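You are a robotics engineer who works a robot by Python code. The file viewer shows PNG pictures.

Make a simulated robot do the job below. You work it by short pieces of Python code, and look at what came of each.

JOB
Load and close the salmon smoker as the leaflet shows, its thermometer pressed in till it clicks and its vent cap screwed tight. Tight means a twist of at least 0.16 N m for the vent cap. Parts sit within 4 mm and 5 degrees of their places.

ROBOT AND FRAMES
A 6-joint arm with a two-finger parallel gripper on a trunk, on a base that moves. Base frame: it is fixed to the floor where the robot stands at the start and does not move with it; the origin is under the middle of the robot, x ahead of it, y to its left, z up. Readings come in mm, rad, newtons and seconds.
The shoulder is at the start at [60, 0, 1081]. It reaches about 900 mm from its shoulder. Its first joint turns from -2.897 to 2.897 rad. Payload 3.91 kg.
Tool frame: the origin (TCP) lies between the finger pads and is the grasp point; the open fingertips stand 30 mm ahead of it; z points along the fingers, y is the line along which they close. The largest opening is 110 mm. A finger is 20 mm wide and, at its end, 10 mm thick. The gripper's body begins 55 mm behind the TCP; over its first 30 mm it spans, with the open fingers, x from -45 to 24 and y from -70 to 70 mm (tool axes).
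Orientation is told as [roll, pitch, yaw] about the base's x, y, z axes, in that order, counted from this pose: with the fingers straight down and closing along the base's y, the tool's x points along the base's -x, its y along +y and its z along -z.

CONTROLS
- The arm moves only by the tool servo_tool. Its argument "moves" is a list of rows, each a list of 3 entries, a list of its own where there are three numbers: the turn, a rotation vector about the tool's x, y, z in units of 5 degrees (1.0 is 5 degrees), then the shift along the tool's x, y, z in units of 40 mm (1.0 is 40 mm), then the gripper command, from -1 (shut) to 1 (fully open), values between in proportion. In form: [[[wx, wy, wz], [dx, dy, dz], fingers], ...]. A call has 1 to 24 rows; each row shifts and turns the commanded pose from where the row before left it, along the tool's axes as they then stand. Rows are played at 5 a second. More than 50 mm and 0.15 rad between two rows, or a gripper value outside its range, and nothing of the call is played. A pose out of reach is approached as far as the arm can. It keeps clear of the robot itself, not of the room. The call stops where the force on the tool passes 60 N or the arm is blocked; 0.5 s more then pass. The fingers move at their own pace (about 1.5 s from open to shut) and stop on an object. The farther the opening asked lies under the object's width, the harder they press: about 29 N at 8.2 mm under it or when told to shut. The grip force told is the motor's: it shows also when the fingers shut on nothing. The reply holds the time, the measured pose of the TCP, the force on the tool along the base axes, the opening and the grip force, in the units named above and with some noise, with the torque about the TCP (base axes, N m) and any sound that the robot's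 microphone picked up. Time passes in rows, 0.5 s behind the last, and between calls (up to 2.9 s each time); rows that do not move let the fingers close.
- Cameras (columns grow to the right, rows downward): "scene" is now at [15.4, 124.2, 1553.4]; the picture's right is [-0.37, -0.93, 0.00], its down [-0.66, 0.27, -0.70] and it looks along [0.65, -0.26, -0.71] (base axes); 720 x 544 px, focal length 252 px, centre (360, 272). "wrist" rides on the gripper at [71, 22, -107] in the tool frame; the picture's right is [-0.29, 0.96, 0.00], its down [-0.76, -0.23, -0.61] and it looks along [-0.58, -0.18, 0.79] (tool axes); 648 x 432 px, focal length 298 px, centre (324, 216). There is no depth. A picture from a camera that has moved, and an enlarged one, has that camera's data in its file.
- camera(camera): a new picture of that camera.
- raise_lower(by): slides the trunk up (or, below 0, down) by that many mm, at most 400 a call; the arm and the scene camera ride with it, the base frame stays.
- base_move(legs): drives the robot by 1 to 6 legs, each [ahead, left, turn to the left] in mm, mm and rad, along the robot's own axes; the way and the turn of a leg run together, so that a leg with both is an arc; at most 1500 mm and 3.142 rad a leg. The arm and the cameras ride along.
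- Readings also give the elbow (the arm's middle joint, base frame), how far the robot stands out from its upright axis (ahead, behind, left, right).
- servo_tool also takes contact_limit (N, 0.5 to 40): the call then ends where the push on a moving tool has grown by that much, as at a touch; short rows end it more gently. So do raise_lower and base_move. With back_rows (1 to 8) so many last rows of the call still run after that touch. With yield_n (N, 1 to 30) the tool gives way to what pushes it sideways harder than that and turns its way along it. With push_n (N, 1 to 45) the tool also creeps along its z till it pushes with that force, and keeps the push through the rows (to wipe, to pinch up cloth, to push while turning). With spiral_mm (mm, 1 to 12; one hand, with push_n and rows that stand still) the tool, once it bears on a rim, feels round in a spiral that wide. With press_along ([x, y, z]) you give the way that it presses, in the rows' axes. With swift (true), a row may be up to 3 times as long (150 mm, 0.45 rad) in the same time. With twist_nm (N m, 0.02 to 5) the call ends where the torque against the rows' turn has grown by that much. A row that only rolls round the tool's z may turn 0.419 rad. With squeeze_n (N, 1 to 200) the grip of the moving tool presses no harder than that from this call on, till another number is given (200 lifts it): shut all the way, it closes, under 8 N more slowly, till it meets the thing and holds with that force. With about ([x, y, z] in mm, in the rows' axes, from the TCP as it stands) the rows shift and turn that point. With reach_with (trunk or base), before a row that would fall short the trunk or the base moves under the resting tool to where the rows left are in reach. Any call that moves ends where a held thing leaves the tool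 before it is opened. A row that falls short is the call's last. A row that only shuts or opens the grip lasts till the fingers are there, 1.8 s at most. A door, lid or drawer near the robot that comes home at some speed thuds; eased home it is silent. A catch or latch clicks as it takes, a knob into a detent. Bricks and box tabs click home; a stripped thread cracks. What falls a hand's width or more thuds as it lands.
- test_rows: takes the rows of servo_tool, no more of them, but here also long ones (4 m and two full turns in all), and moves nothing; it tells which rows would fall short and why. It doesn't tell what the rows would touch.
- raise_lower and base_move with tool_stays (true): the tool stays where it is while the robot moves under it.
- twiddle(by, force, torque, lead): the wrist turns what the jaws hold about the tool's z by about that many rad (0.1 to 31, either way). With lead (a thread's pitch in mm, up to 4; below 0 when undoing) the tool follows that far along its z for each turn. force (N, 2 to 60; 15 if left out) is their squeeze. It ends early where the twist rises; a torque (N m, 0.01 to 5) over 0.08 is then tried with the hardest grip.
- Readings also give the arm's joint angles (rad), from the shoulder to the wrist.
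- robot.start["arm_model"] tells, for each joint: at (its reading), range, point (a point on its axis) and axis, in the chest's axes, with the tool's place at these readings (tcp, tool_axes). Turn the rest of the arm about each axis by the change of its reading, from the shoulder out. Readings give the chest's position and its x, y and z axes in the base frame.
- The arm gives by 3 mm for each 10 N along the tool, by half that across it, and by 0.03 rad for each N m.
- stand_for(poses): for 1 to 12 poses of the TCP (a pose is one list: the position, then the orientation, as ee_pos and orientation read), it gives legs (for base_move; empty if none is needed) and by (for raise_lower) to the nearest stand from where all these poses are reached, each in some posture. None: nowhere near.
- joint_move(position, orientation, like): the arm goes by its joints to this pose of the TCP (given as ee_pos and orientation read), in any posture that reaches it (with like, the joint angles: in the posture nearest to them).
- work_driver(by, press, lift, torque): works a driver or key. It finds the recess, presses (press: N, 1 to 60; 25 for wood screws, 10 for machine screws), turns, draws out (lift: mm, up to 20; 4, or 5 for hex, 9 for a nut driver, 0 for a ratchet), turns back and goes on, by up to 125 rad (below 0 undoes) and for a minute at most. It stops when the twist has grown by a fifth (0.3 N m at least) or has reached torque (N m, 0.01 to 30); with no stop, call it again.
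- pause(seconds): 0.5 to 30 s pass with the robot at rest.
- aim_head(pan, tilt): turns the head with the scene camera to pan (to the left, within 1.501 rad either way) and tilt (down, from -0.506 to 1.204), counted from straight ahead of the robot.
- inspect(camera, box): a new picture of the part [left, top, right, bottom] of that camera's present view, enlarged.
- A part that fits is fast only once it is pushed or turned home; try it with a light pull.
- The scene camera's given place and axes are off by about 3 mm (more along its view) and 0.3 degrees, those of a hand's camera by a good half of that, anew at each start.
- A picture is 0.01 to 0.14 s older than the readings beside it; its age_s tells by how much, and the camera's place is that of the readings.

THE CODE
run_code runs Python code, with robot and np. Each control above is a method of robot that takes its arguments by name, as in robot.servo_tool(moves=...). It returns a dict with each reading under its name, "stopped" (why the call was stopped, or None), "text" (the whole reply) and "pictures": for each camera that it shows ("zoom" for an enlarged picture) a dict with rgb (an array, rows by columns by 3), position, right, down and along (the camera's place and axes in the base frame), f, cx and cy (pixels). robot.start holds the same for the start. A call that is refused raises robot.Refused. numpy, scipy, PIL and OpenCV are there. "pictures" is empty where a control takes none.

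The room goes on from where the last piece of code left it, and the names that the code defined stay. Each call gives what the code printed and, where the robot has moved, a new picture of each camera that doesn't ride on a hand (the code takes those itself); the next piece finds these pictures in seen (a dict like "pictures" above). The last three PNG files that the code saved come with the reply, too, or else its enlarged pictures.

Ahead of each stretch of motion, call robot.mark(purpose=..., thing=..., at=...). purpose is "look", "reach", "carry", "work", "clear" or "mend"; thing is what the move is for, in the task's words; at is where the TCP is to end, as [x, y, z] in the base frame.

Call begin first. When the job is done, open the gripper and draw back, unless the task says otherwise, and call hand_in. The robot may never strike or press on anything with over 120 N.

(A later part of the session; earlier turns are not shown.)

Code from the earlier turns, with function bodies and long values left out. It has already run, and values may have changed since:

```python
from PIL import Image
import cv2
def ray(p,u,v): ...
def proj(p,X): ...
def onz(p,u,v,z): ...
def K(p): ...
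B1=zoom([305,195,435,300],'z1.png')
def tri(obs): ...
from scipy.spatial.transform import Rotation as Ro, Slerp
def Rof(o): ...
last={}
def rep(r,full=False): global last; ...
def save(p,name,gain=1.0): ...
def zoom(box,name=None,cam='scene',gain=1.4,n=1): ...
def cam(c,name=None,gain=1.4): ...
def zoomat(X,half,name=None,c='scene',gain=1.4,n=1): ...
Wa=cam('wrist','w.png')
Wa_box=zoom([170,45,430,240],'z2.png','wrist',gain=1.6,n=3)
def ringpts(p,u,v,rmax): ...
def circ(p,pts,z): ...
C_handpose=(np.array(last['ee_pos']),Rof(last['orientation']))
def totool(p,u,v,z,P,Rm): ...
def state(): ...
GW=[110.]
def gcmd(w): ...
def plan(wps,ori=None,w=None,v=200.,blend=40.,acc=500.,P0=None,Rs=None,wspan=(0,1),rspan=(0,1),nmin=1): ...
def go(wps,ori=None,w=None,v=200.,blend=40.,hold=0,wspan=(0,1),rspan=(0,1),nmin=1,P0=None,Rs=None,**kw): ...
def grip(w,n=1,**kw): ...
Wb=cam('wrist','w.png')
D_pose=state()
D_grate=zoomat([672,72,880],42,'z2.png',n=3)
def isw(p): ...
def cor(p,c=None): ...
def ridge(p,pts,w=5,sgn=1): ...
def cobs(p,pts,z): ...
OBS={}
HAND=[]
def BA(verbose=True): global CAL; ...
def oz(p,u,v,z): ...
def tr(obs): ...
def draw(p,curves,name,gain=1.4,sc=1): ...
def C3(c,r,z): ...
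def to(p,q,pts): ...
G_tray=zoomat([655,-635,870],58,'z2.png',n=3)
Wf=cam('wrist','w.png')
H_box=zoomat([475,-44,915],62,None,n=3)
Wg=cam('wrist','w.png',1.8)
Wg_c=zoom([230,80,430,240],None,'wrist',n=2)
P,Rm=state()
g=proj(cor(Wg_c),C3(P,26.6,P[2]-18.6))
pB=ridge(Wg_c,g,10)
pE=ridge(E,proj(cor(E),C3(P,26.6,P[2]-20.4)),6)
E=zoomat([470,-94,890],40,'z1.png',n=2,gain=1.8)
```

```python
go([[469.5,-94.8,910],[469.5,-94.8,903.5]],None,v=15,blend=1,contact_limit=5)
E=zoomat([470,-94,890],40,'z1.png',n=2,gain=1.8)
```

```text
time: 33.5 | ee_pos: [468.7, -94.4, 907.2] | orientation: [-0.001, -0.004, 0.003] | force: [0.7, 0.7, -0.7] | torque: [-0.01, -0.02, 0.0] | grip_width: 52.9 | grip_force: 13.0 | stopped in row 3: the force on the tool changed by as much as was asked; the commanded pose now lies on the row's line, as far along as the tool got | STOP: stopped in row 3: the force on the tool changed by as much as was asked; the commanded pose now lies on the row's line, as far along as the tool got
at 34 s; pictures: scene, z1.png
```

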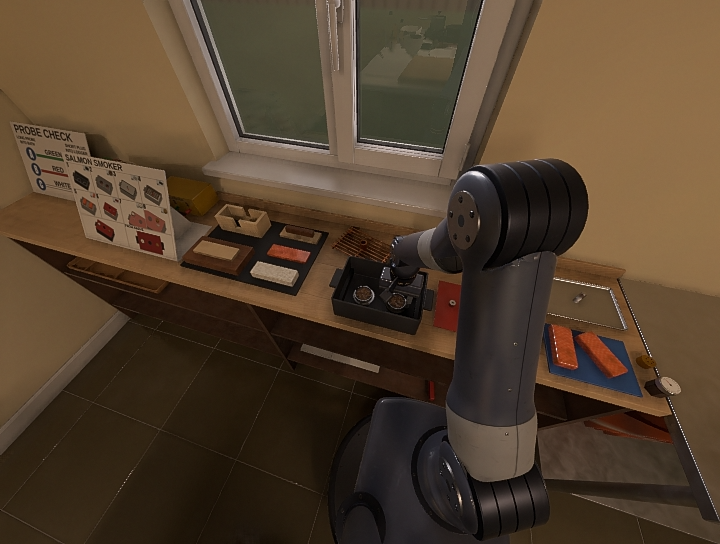

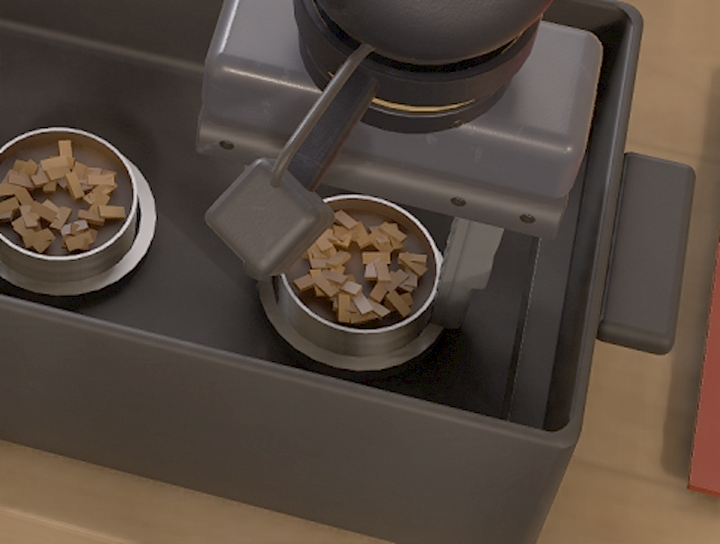

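```python
BA(False)
print('pin top',tr([(G_tray,402,231),(B1,230,114)]))
print('pin base',oz(G_tray,345,276,858),oz(B1,232,153,858))
cs=[(G_tray,84,103),(G_tray,566,196),(G_tray,671,457),(G_tray,125,349)]
for z in (862,865):
    Q=np.array([oz(*c,z) for c in cs]);print(z,Q,Q.mean(0))
print(tr([(G_tray,566,196),(B1,246,63)]),tr([(G_tray,671,457),(B1,377,113)]),tr([(G_tray,125,349),(B1,214,248),(Wf,2,70)]),tr([(G_tray,84,103),(Wb,91,270)]))
def rect(c,hx,hy,yaw,z):
    Rz=np.array([[np.cos(yaw),-np.sin(yaw)],[np.sin(yaw),np.cos(yaw)]])
    return [[*(np.array(c[:2])+Rz@[a*hx,b*hy]),z] for a,b in[(1,1),(1,-1),(-1,-1),(-1,1)]]
BOXC=np.array([469.5,-42.3]);BOXY=0.016
draw(H_box,[rect(BOXC,83,125,BOXY,946),rect(BOXC,78,120,BOXY,946),rect(BOXC,77,108,BOXY,897)],'z1.png',gain=2,sc=2)
draw(Wa_box,[rect(BOXC,83,125,BOXY,946),rect(BOXC,78,120,BOXY,946),rect(BOXC,77,108,BOXY,897)],'z2.png',gain=1.8,sc=2)
```

```text
pin top (array([ 650.2, -630.4,  901.7]), array([0.8, 0.8]))
pin base [ 652.9 -632.3  858. ] [ 651.7 -632.8  858. ]
862 [[ 730.7 -515.   862. ]
 [ 737.6 -750.7  862. ]
 [ 584.4 -754.5  862. ]
 [ 571.8 -517.2  862. ]] [ 656.1 -634.4  862. ]
865 [[ 727.8 -513.2  865. ]
 [ 734.6 -747.9  865. ]
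 [ 582.  -751.7  865. ]
 [ 569.5 -515.4  865. ]] [ 653.5 -632.   865. ]
(array([ 735.7, -750.2,  862. ]), array([1.4, 1.4])) (array([ 567.8, -735.6,  881.6]), array([1.1, 1.1])) (array([ 570.1, -516. ,  865.7]), array([1.1, 0.4, 1.3])) (array([ 726.5, -512.3,  867.1]), array([0.6, 0.6]))
at 34 s; pictures: z1.png, z2.png
```

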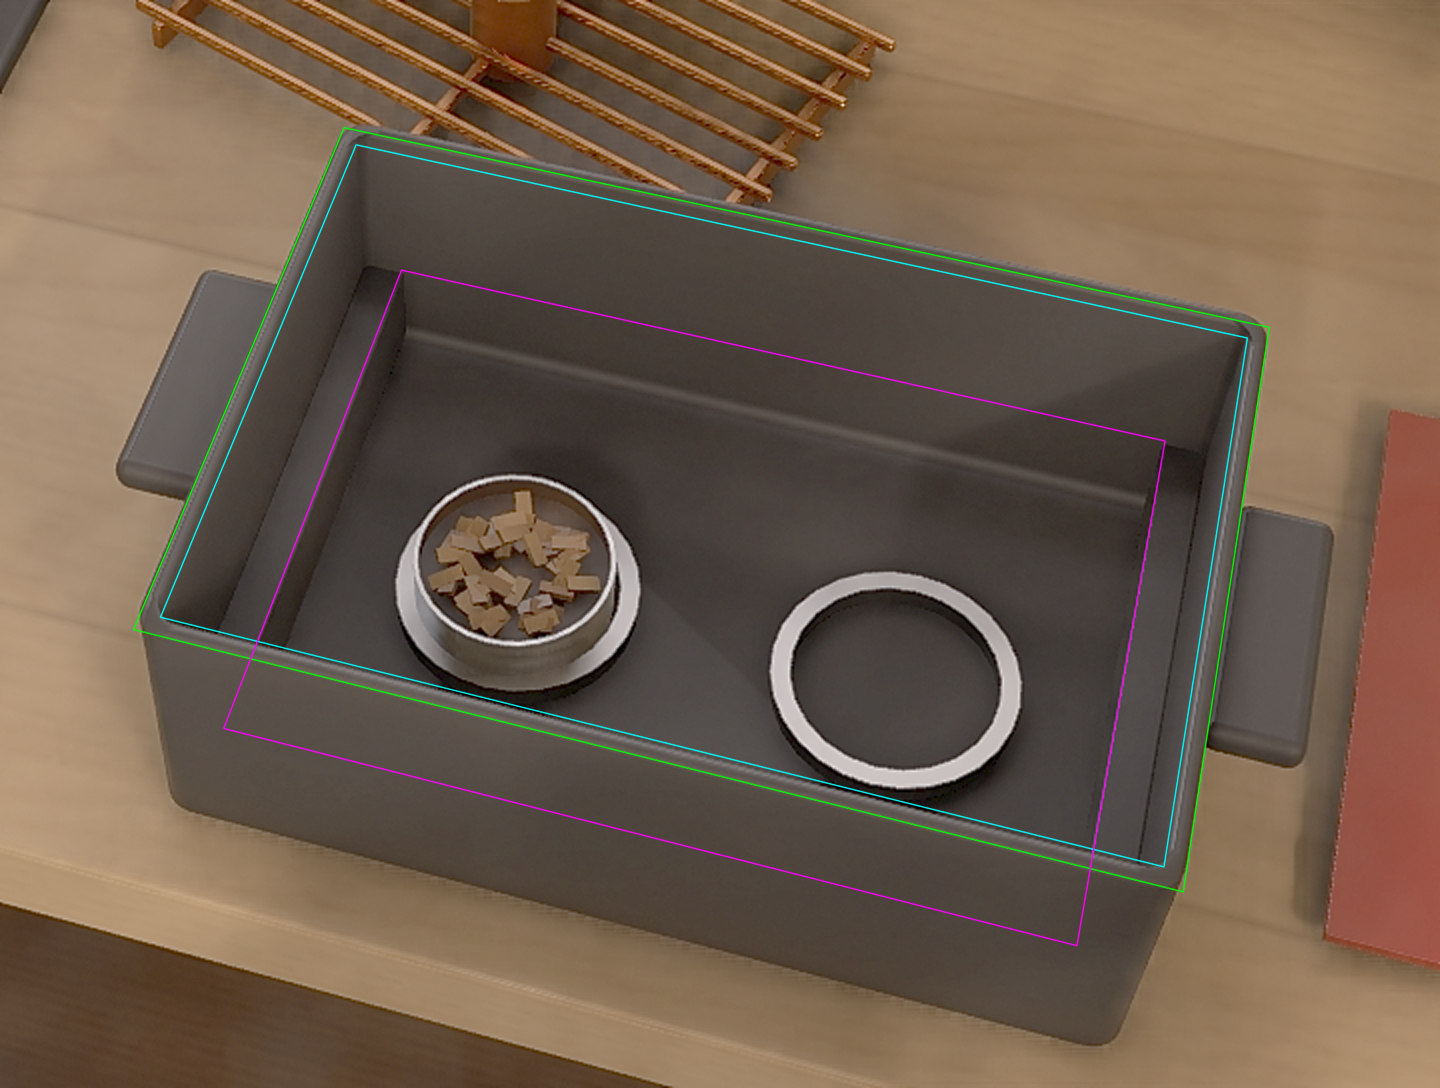

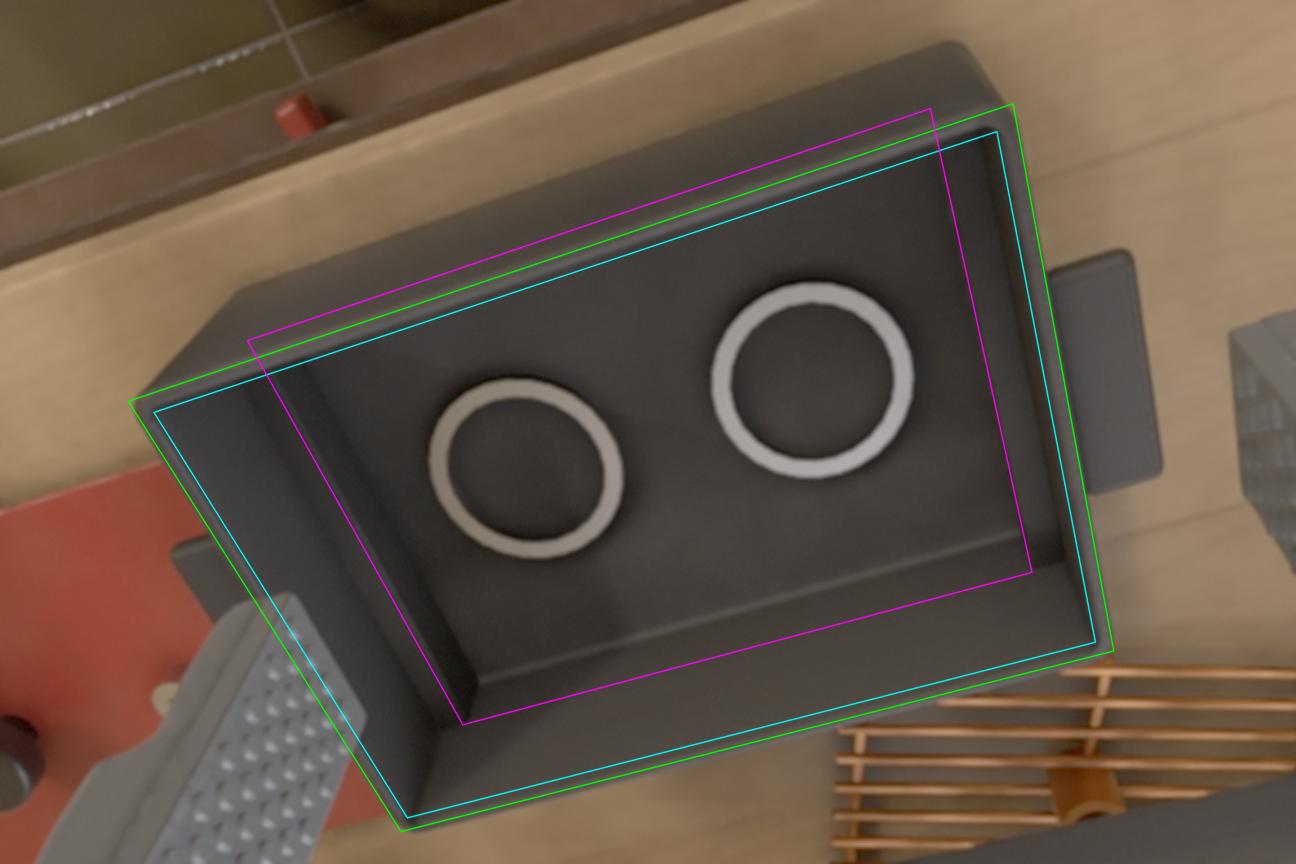

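```python
BOXC=np.array([469.7,-42.3]);BOXY=0.018
robot.mark(purpose='clear',thing='second wood chip cup',at=[469,-94,1000])
grip(64)
robot.mark(purpose='reach',thing='drip tray',at=[652,-631,898])
go([[469,-94.4,1015],[652,-631,1010],[652,-631,945]],[0,0,0.035],44,blend=[45,60],wspan=(.25,1))
Wh=cam('wrist','w.png');Wh_pose=state()
I_box=zoomat([475,-44,915],62,'z1.png',n=3,gain=1.8)
draw(G_tray,[rect([652.5,-631.5],78,118,.035,865.5)],'z2.png',sc=2)
```

```text
time: 34.1 | ee_pos: [469.8, -94.0, 907.3] | orientation: [0.0, -0.004, -0.008] | force: [0.9, -0.4, 0.6] | mean force: [-0.28, 0.11, 0.11] | torque: [0.0, 0.01, -0.01] | grip_width: 63.8 | grip_force: 0.1 | STOP: None
time: 38.6 | ee_pos: [656.7, -631.1, 943.7] | orientation: [0.002, 0.001, 0.037] | force: [0.7, 0.5, -0.4] | torque: [-0.02, -0.04, 0.02] | grip_width: 45.6 | grip_force: 0.0 | STOP: None
at 39 s; pictures: scene, w.png, z1.png, z2.png
```

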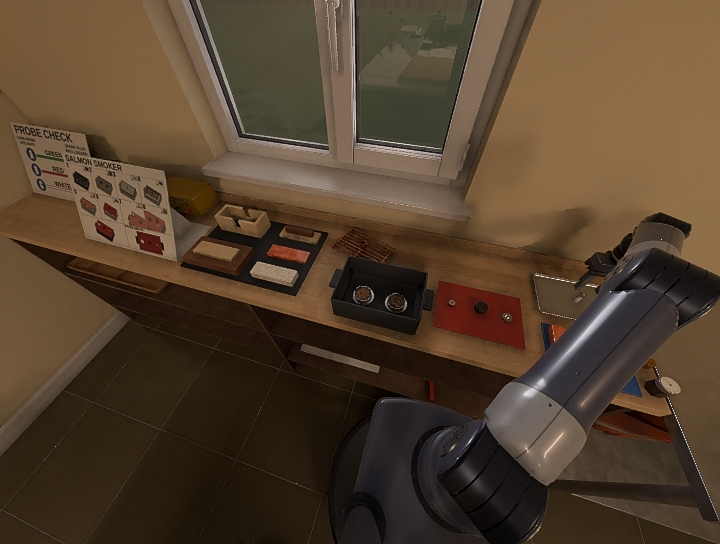

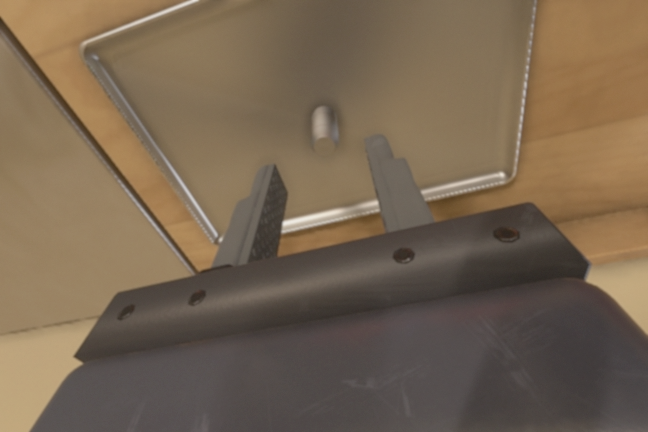

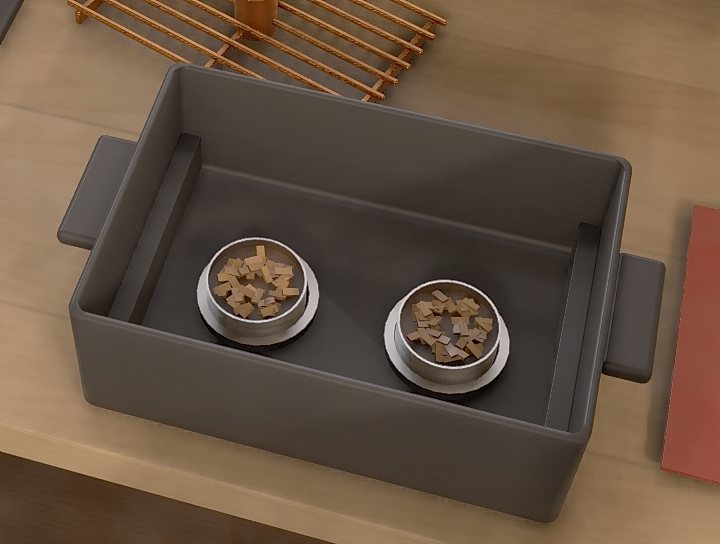

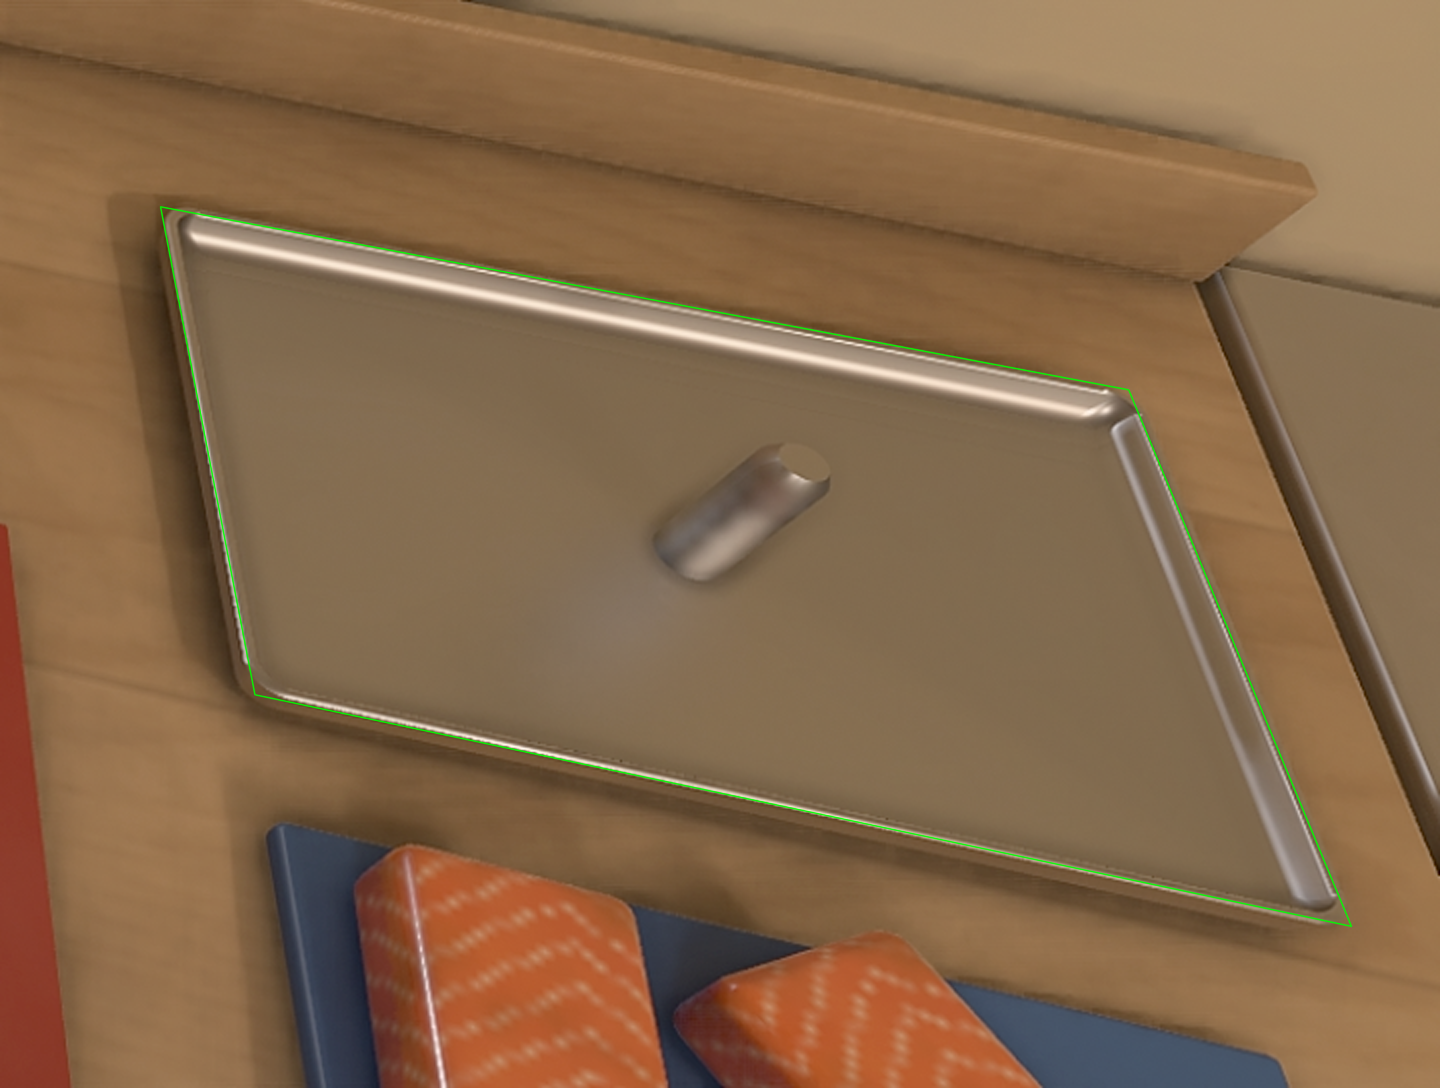

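```python
Wh_c=zoom([260,85,395,175],None,'wrist',n=3)
draw(Wh_c,[C3([652,-631.5],8,858),C3([652,-631.5],6,899)],'z1.png')
draw(Wh,[rect([652.5,-631.5],78,118,.035,865.5)],'z2.png',sc=2)
P,Rm=state();print(Rm.T@(Wh['position']-P),last['text'])
```

```text
[  70.4   20.4 -107.7] time: 38.6
ee_pos: [656.7, -631.1, 943.7]
orientation: [0.002, 0.001, 0.037]
force: [0.7, 0.5, -0.4]
torque: [-0.02, -0.04, 0.02]
grip_width: 45.6
grip_force: 0.0
joint angles: [0.557, 1.215, 0.0, 0.527, 0.003, 1.4, -0.6]
elbow: [379.8, -458.7, 1237.6]
joints allow a turn about the tool's z of: [3.491, -2.269]
trunk travel left (down, up): [-521.0, 69.0]
robot x, y, heading: [37.9, -281.0, -0.006]
stands out: [672.0, 296.0, 296.0, 404.0]
chest position: [39.9, -282.3, 1080.1]
chest axes: [[1.0, -0.003, -0.0012], [0.003, 1.0, 0.0004], [0.0012, -0.0004, 1.0]]
head pan, tilt: [0.302, 0.901]
at 39 s; pictures: z1.png, z2.png
```

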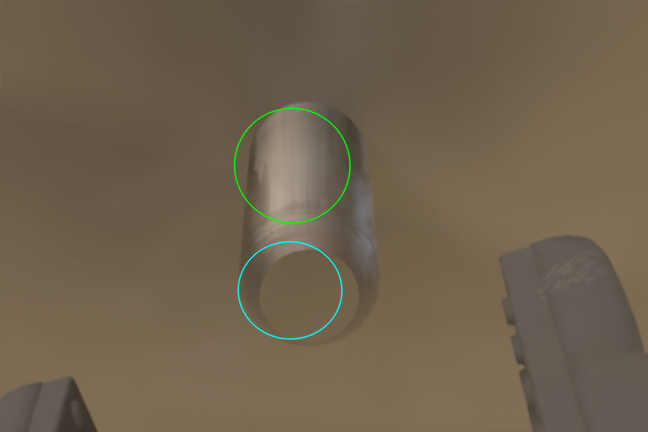

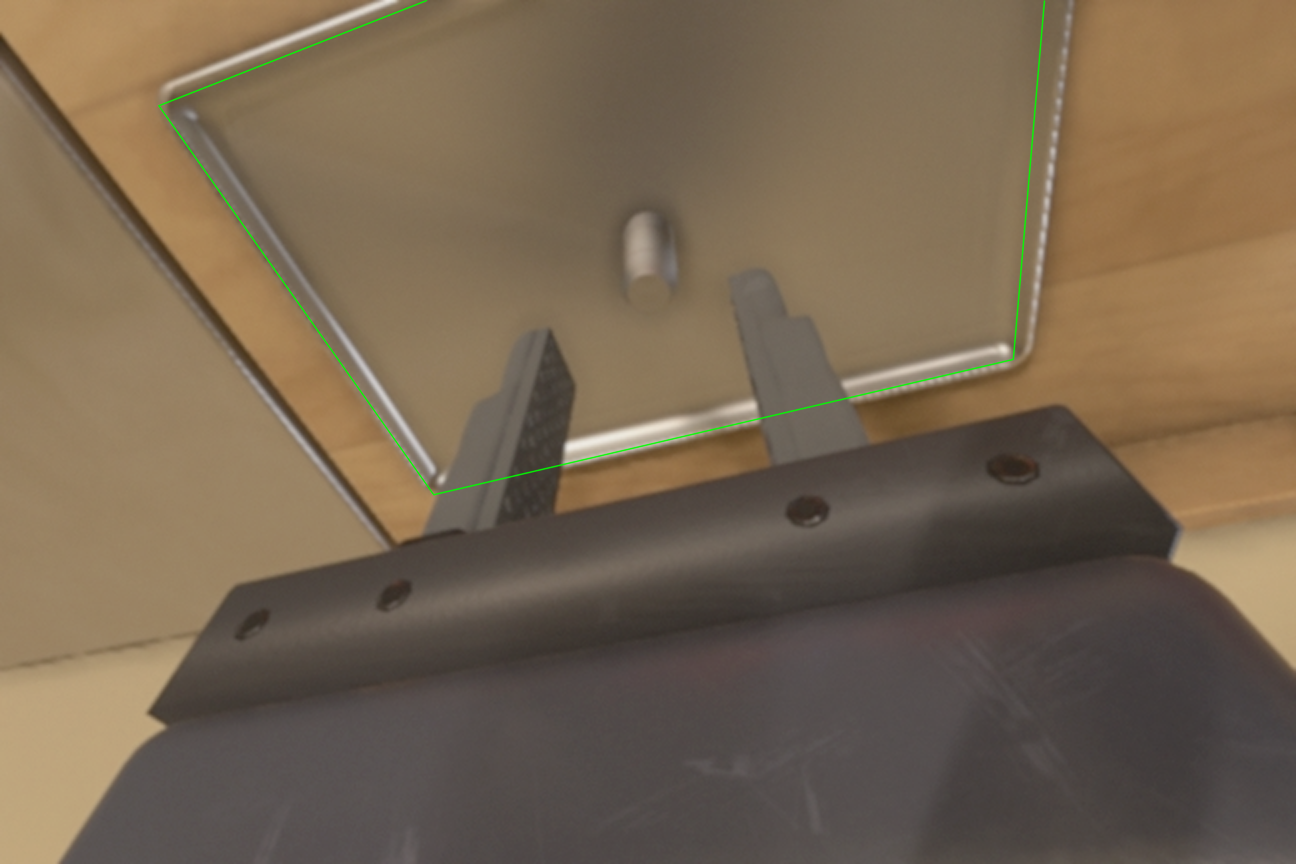

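```python
OBS['pin']=[(G_tray,402,231),(B1,230,114),(Wh_c,309,296)]
OBS['trayFL']=[(G_tray,84.5,106),(Wh,514,180),(Wb,91,270)]
OBS['trayNR']=[(G_tray,670,458),(Wh,80,46)]
BA()
print(tr([(G_tray,345,274),(Wh_c,309,160)]))
J=zoomat([652,-631,910],40,'z1.png',n=2)
```

```text
ringL [468.   10.2 873.2] [0.2 0.4 0.4]
ringR [470.5 -94.  872.2] [0.3 0.6 0.4 0.3]
cupA [ 664.  -244.9  880.5] [0.2 0.3 0.1]
cupB [ 656.8 -368.9  880.8] [0.9 0.2 1. ]
lidFL [ 599.2 -210.   869.5] [0.  0.1 0. ]
lidFR [ 601.6 -460.   869.6] [1.  0.8 0.4 0.3]
lidNR [ 434.8 -463.3  867. ] [0.9 0.6 1.3]
boxNL [386.3  78.4 950.3] [0.7 0.5 0.5]
boxNR [ 392.1 -165.4  944.1] [0.9 0.9 0.8]
boxFL [549.6  80.8 945.7] [0.7 0.9 1.2]
boxFR [ 552.2 -161.6  946.5] [1.7 0.6 2. ]
gFR [693.3 -46.5 872.4] [0.8 1.5 1.1]
gNL [645.  188.3 870.3] [0.8 0.5 1.4]
gtop [670.5  71.3 894.6] [0.2 0.2 0. ]
vent [ 515.2 -414.4  889.7] [0. 0.]
th [ 420.6 -764.4  903.6] [0.  0.1]
cap [ 490.3 -764.5  877.8] [0.1 0.2]
knob [ 516.3 -336.   901.1] [0.6 0.8 0.1]
cupA2 [468.    8.9 906.4] [0.  0.1]
pin [ 651.1 -629.2  903.1] [0.5 1.1 0.5]
trayFL [ 723.6 -509.   870.7] [2.6 0.8 1.4]
trayNR [ 576.2 -743.8  872.9] [0.4 0.4]
hand [1.1 0.9 1.4 1.6 0.5 0.8 1.8 1.9 1.1 2.6 2. ] [0.1 0.4 0.1] [-6.6 -1.1  2.5  0.5 -1.   2.8 -2.3  1.1 -3.   0.9  0.9 -3. ]
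(array([ 650. , -628.4,  863.6]), array([0.3, 0.3]))
at 39 s; pictures: z1.png
```

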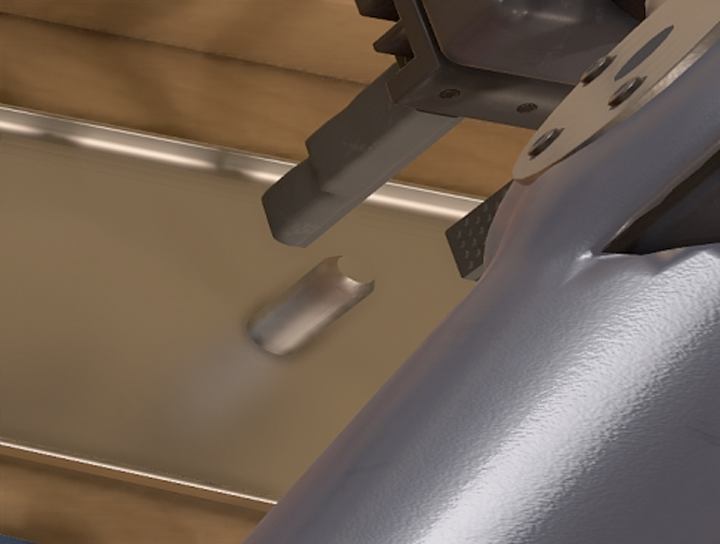

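```python
P,Rm=state()
for p,u,v,x,y in [(J,444,233,-1,-22.8),(J,462,277,1,-22.8)]: HAND.append((p,u,v,P,Rm,x,y))
RC=[Rof([0.001,0.001,0.040])]
def go(wps,ori=None,w=None,v=200.,blend=40.,hold=0,wspan=(0,1),rspan=(0,1),nmin=1,P0=None,**kw):
    rows,w1=plan(wps,ori,w,v,blend,wspan=wspan,rspan=rspan,nmin=nmin,P0=P0,Rs=RC[0])
    rows+=[[[0,0,0],[0,0,0],gcmd(w1)]]*hold
    GW[0]=w1
    for i in range(0,len(rows),24):
        r=rep(robot.servo_tool(moves=rows[i:i+24],**kw))
        if r['stopped']:break
    Rt=RC[0] if ori is None else Rof(ori);Rme=state()[1]
    d=Ro.from_matrix(Rt.T@Rme).as_rotvec()
    RC[0]=Rme if np.linalg.norm(d)>.025 else Rt@Ro.from_rotvec(.3*d).as_matrix()
    return r
def rep(r,full=False):
    global last
    last=r
    print(r['text'] if full else ' | '.join(l for l in r['text'].split('\n') if not l.startswith(('elbow','trunk','robot x','stands','chest','head','joint'))))
    return r
go([[650.7,-629,928],[650.7,-629,902]],[0,0,0.035],v=100,blend=10)
grip(0,squeeze_n=200)
Wi=cam('wrist','w.png');Wi_pose=state()
```

```text
time: 40.2 | ee_pos: [650.7, -628.1, 901.3] | orientation: [0.002, -0.001, 0.037] | force: [-0.4, -0.5, -0.5] | torque: [-0.02, -0.04, 0.03] | grip_width: 45.6 | grip_force: 0.0
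time: 41.6 | ee_pos: [650.0, -627.4, 903.3] | orientation: [-0.001, -0.007, 0.039] | force: [0.0, -0.1, 1.0] | mean force: [-0.02, -0.16, 0.19] | torque: [0.01, -0.01, 0.0] | grip_width: 15.5 | grip_force: 29.4
at 42 s; pictures: scene, w.png
```

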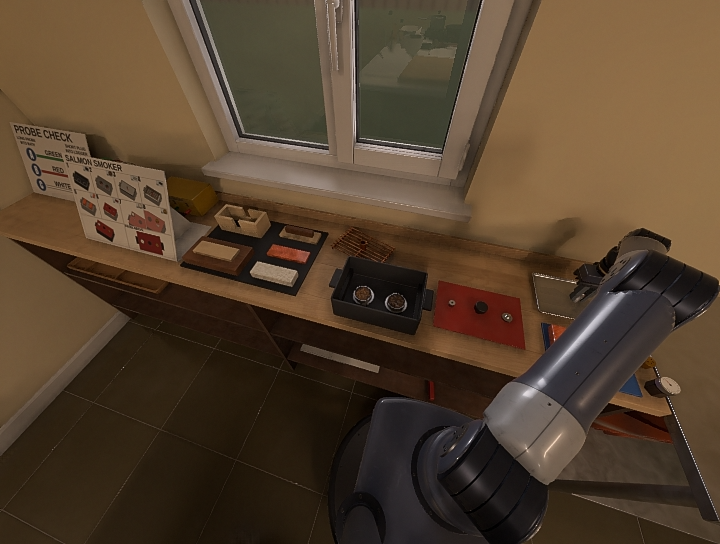

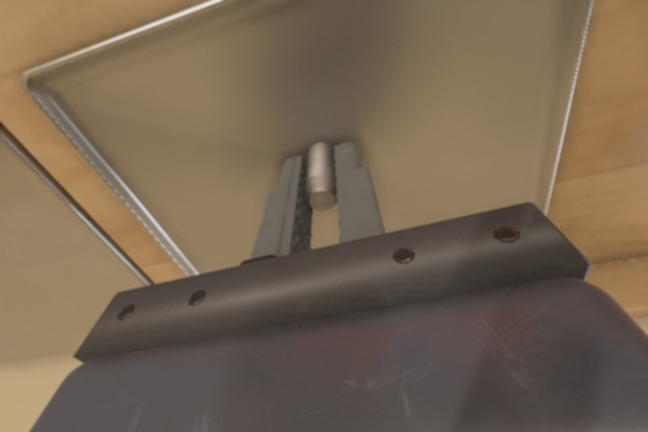

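```python
robot.mark(purpose='carry',thing='drip tray',at=[469.7,-42,940])
go([[650,-627.5,1030],[469.7,-42,1030],[469.7,-42,1002]],[0,-0.002,0.021],blend=[60,40],v=190)
Wj=cam('wrist','w.png')
K=zoomat([470,-44,935],66,'z1.png',n=3,gain=1.6)
```

```text
time: 47.0 | ee_pos: [468.6, -42.7, 998.3] | orientation: [-0.005, -0.005, 0.022] | force: [0.7, -0.5, -3.2] | torque: [0.01, 0.02, -0.03] | grip_width: 15.5 | grip_force: 28.7
at 47 s; pictures: scene, w.png, z1.png
```

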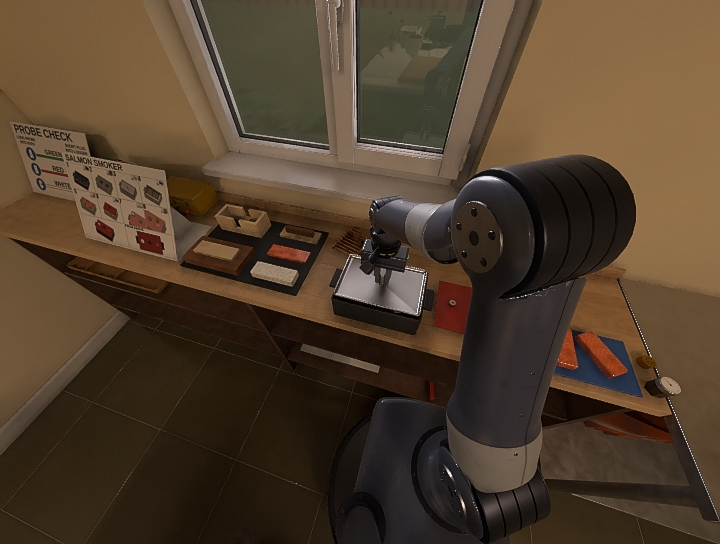

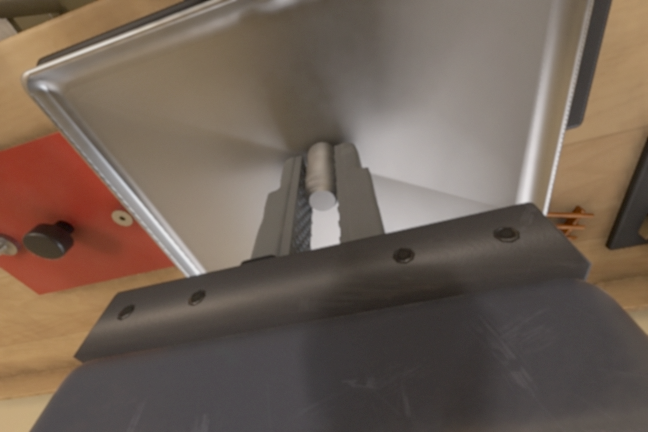

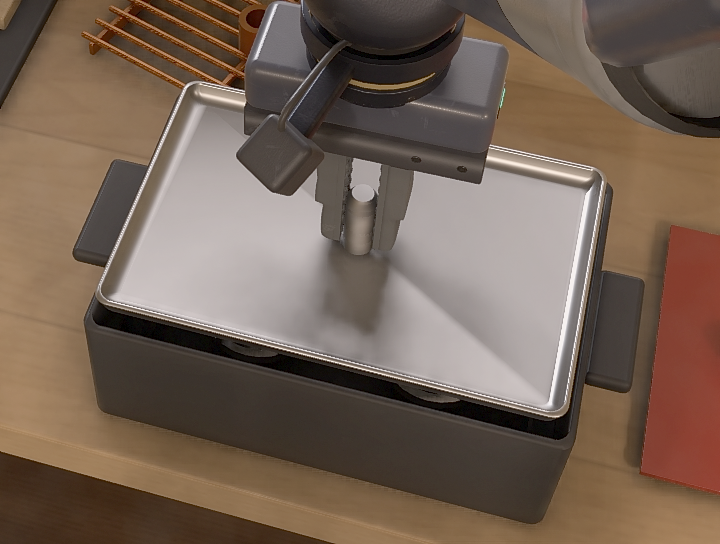

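```python
def ortho(p,c,yaw,z,hx=100,hy=140,s=5,gain=1.5):
    X,Y=np.meshgrid(np.linspace(hx,-hx,int(2*hx*s)+1),np.linspace(hy,-hy,int(2*hy*s)+1),indexing='ij')
    W=np.stack([c[0]+np.cos(yaw)*X-np.sin(yaw)*Y,c[1]+np.sin(yaw)*X+np.cos(yaw)*Y,z+0*X],-1)
    uv=proj(cor(p),W).astype(np.float32)-.5
    im=cv2.remap(p['rgb'],uv[...,0],uv[...,1],cv2.INTER_CUBIC)
    return np.clip(255*(im/255.)**(1/gain),0,255).astype(np.uint8)
def orect(im,a,b,hx=100,hy=140,s=5,col=(0,255,0),cx=0,cy=0):
    im=np.ascontiguousarray(im)
    for t in np.arange(-b,b,4):
        for x in(a,-a): cv2.line(im,(int((hy-t-cy)*s),int((hx-x-cx)*s)),(int((hy-t-cy-1.5)*s),int((hx-x-cx)*s)),col,1)
    for t in np.arange(-a,a,4):
        for y in(b,-b): cv2.line(im,(int((hy-y-cy)*s),int((hx-t-cx)*s)),(int((hy-y-cy)*s),int((hx-t-cx-1.5)*s)),col,1)
    cv2.drawMarker(im,(int((hy-cy)*s),int((hx-cx)*s)),col,cv2.MARKER_CROSS,14,1)
    return im
print('pin top',tr([(K,363,192),(Wj,322,200)]))
Image.fromarray(orect(ortho(K,BOXC,BOXY,965.5),78,118)).save('z1.png')
Image.fromarray(orect(orect(ortho(I_box,BOXC,BOXY,947,gain=2.2),80,120),85,125)).save('z2.png')
```

```text
pin top (array([ 467. ,  -41.4, 1002.9]), array([0.4, 0.4]))
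at 47 s; pictures: z1.png, z2.png
```

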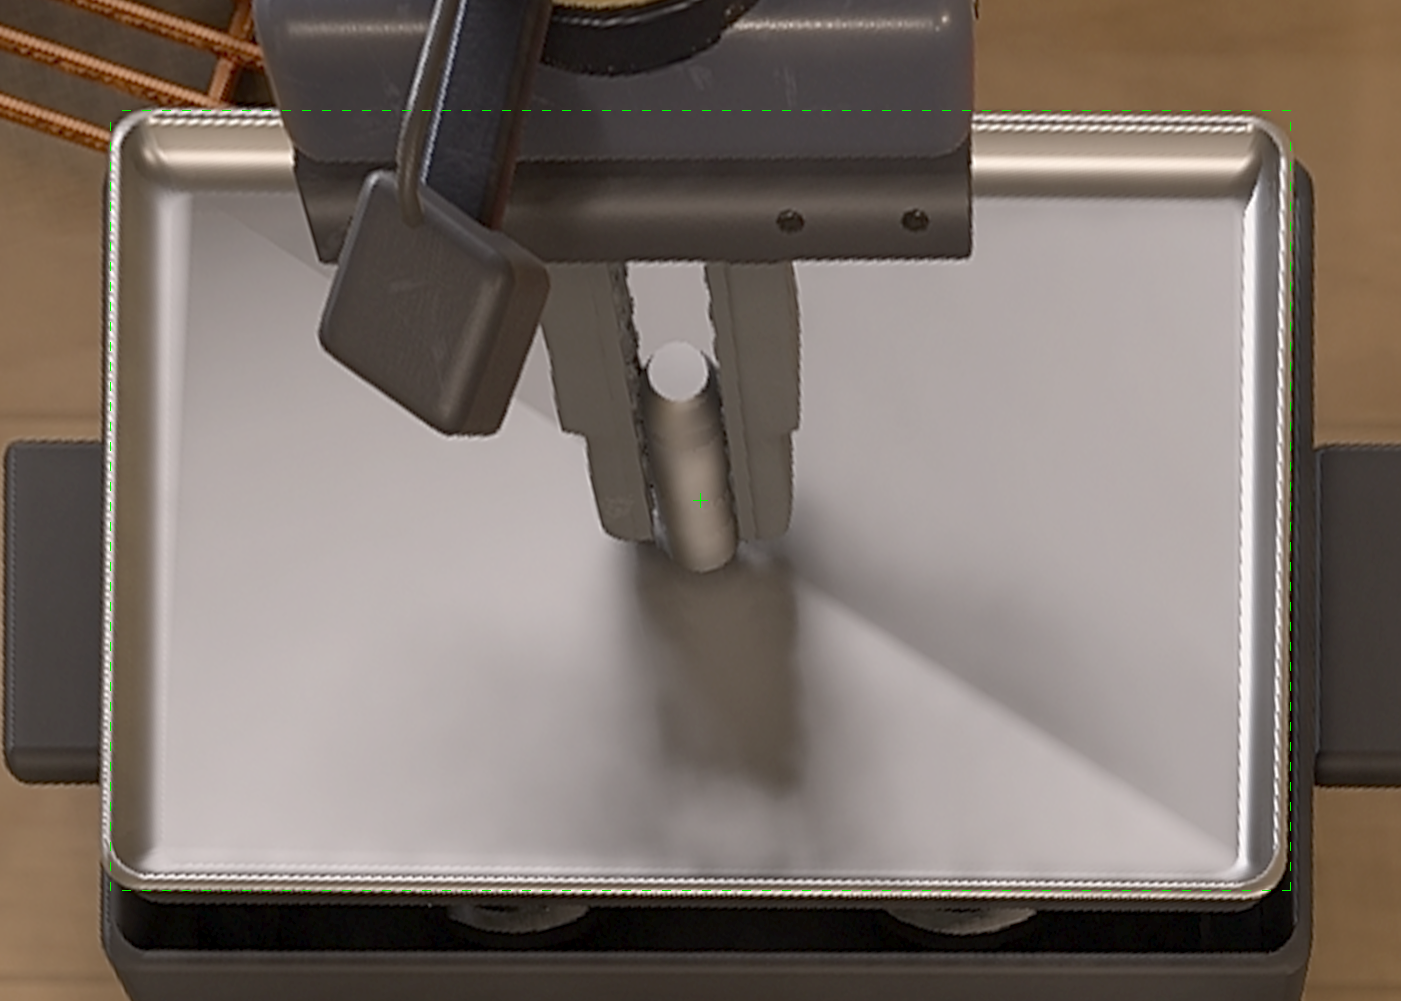

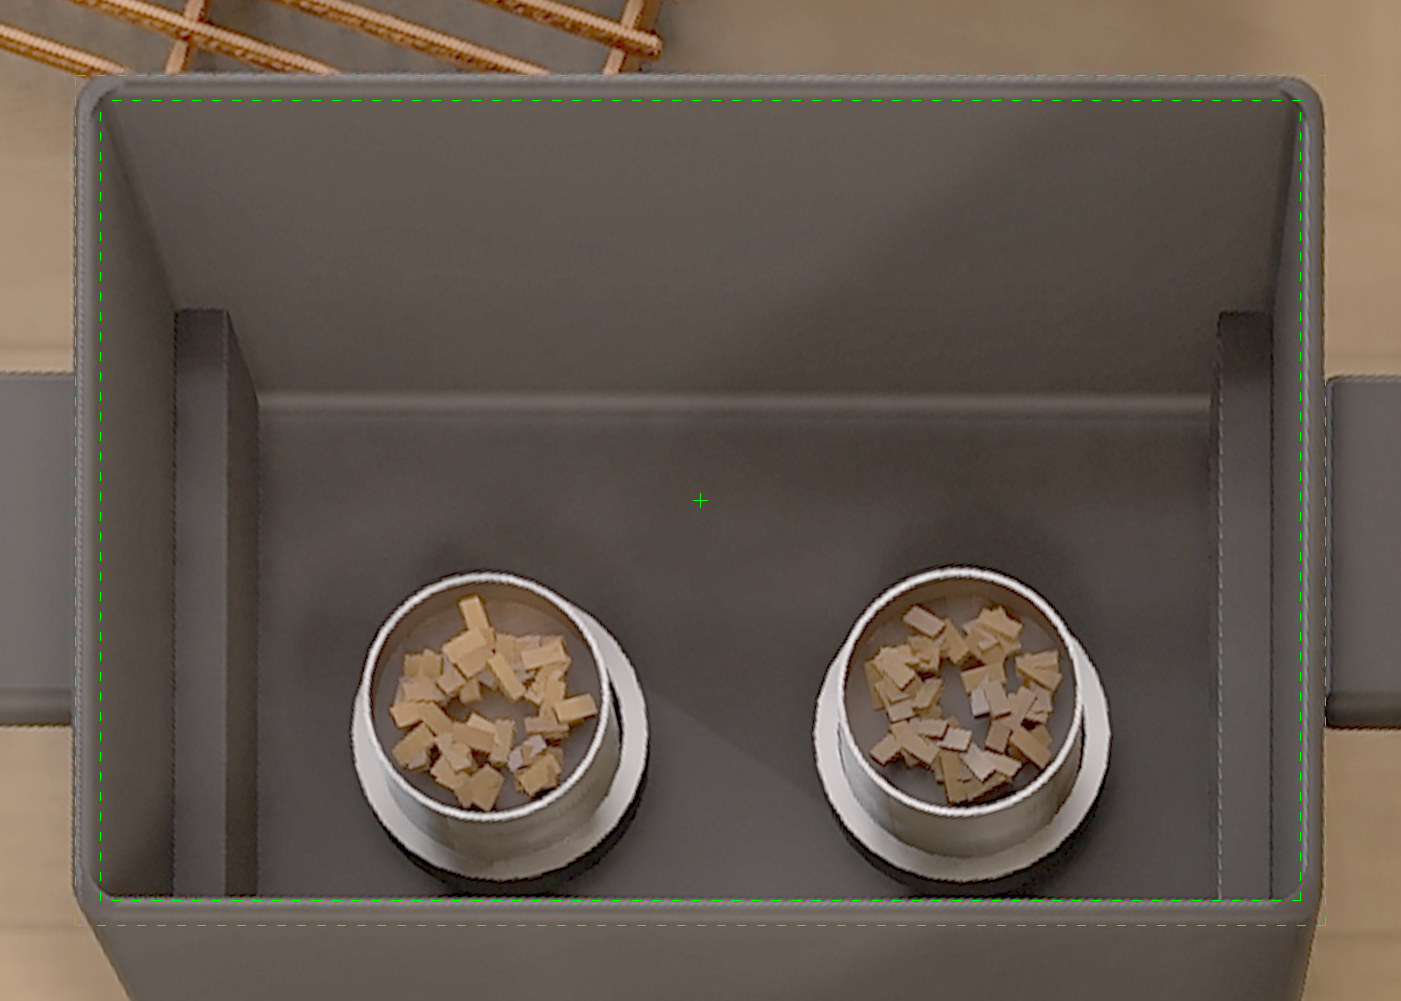

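```python
BOXC=np.array([469.9,-42.1]);BOXY=0.016
go([[470.2,-42.8,996],[470.2,-42.8,934]],[0.0,-0.003,0.028],v=25,blend=1,rspan=(0,.06),contact_limit=5)
Wj=cam('wrist','w.png')
K=zoomat([470,-44,935],66,'z1.png',n=3,gain=1.6)
```

```text
time: 50.3 | ee_pos: [470.7, -41.5, 935.4] | orientation: [0.0, -0.004, 0.031] | force: [-1.1, 0.4, -0.3] | torque: [-0.21, -0.17, -0.04] | grip_width: 15.6 | grip_force: 29.1
at 50 s; pictures: scene, w.png, z1.png
```

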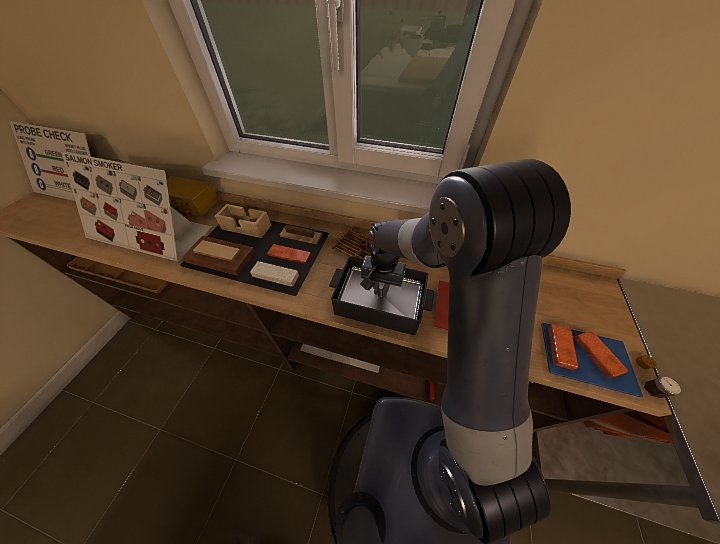

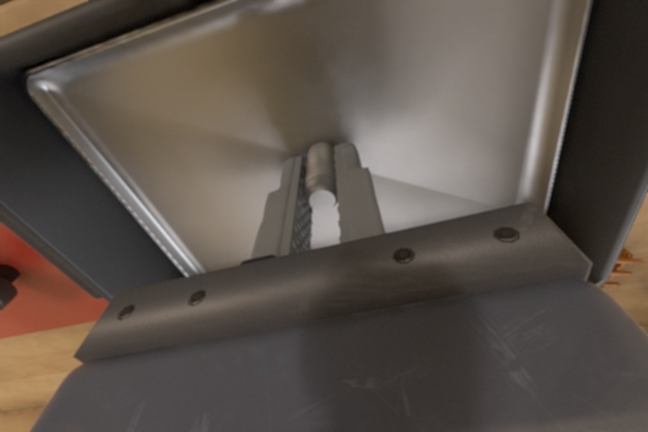

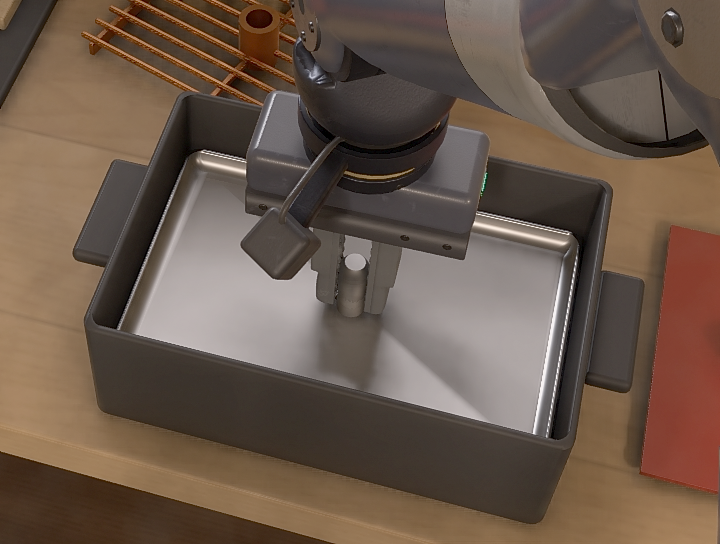

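```python
a=oz(D_grate,250,105,871);b=oz(D_grate,645,293,871);c=oz(D_grate,84,262,871)
print(a,b,c,(b+c)/2,np.arctan2((b-a)[0],-(b-a)[1]),np.arctan2((a-c)[1],(a-c)[0]),np.linalg.norm(a-b),np.linalg.norm(a-c))
GY=np.arctan2((b-a)[0],-(b-a)[1])
Image.fromarray(orect(ortho(D_grate,[670,71],GY,871),60,104)).save('z1.png')
print(circ(cor(D_grate),[(331,236),(363,213),(395,238),(364,260)],894.6),circ(cor(D_grate),[(342,237),(363,222),(384,238),(363,253)],894.6))
rows,_=plan([[470.7,-41.5,1015],[670.3,71,1015],[670.3,71,900]],[0,0,GY],50);print(robot.test_rows(moves=rows)['text'])
```

```text
[758.4 151.1 871. ] [695.6 -46.1 871. ] [643.5 188.  871. ] [669.6  71.  871. ] -0.3079306105022661 -0.3109434354766659 206.951877860898 120.64275597985664
[670.7  71.3  13.6] [670.   71.2   8.9]
every row is in reach
at 50 s; pictures: scene, z1.png
```

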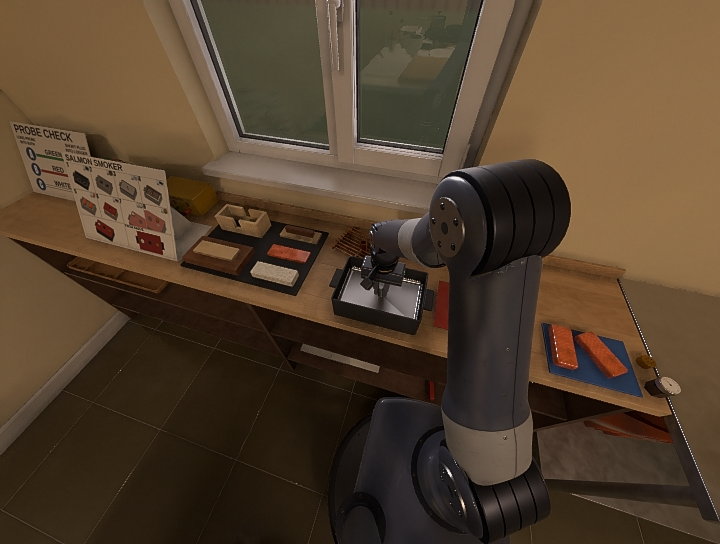

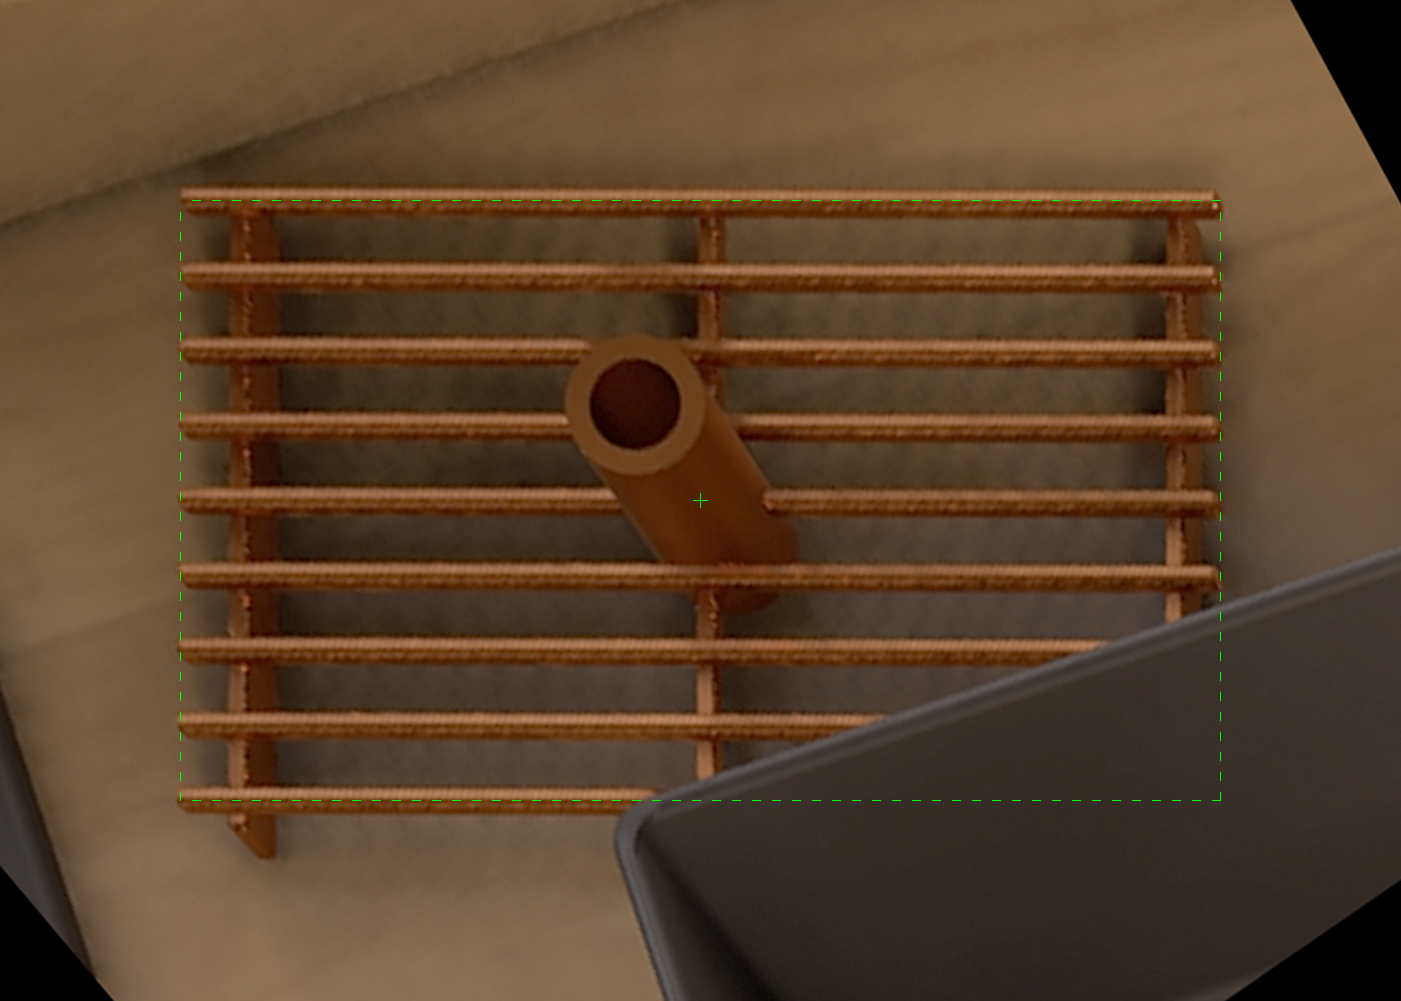

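```python
GY=-0.310
robot.mark(purpose='clear',thing='drip tray',at=[470.7,-41.5,1000])
grip(30)
robot.mark(purpose='reach',thing='grate',at=[670.3,71,906])
go([[470.7,-41.5,1012],[670.3,71,1005],[670.3,71,938]],[0,0,GY],52,blend=[35,40],rspan=(.15,.9))
Wk=cam('wrist','w.png')
Wk_c=zoom([260,85,395,175],None,'wrist',n=3)
draw(Wk_c,[C3([670.4,71.2],13.6,894.6),C3([670.4,71.2],9,894.6)],'z2.png')
L_box=zoomat([475,-44,915],62,'z1.png',n=3,gain=1.5)
```

```text
time: 50.9 | ee_pos: [471.4, -42.3, 935.5] | orientation: [-0.002, -0.004, 0.031] | force: [0.6, 0.8, -0.5] | mean force: [-0.45, 0.11, -0.34] | torque: [0.01, 0.0, 0.02] | grip_width: 30.8 | grip_force: 0.1
time: 53.6 | ee_pos: [669.6, 70.0, 937.7] | orientation: [0.0, -0.001, -0.312] | force: [-0.2, -0.2, 0.2] | torque: [-0.01, -0.03, -0.03] | grip_width: 51.7 | grip_force: 0.1
at 54 s; pictures: scene, w.png, z2.png, z1.png
```

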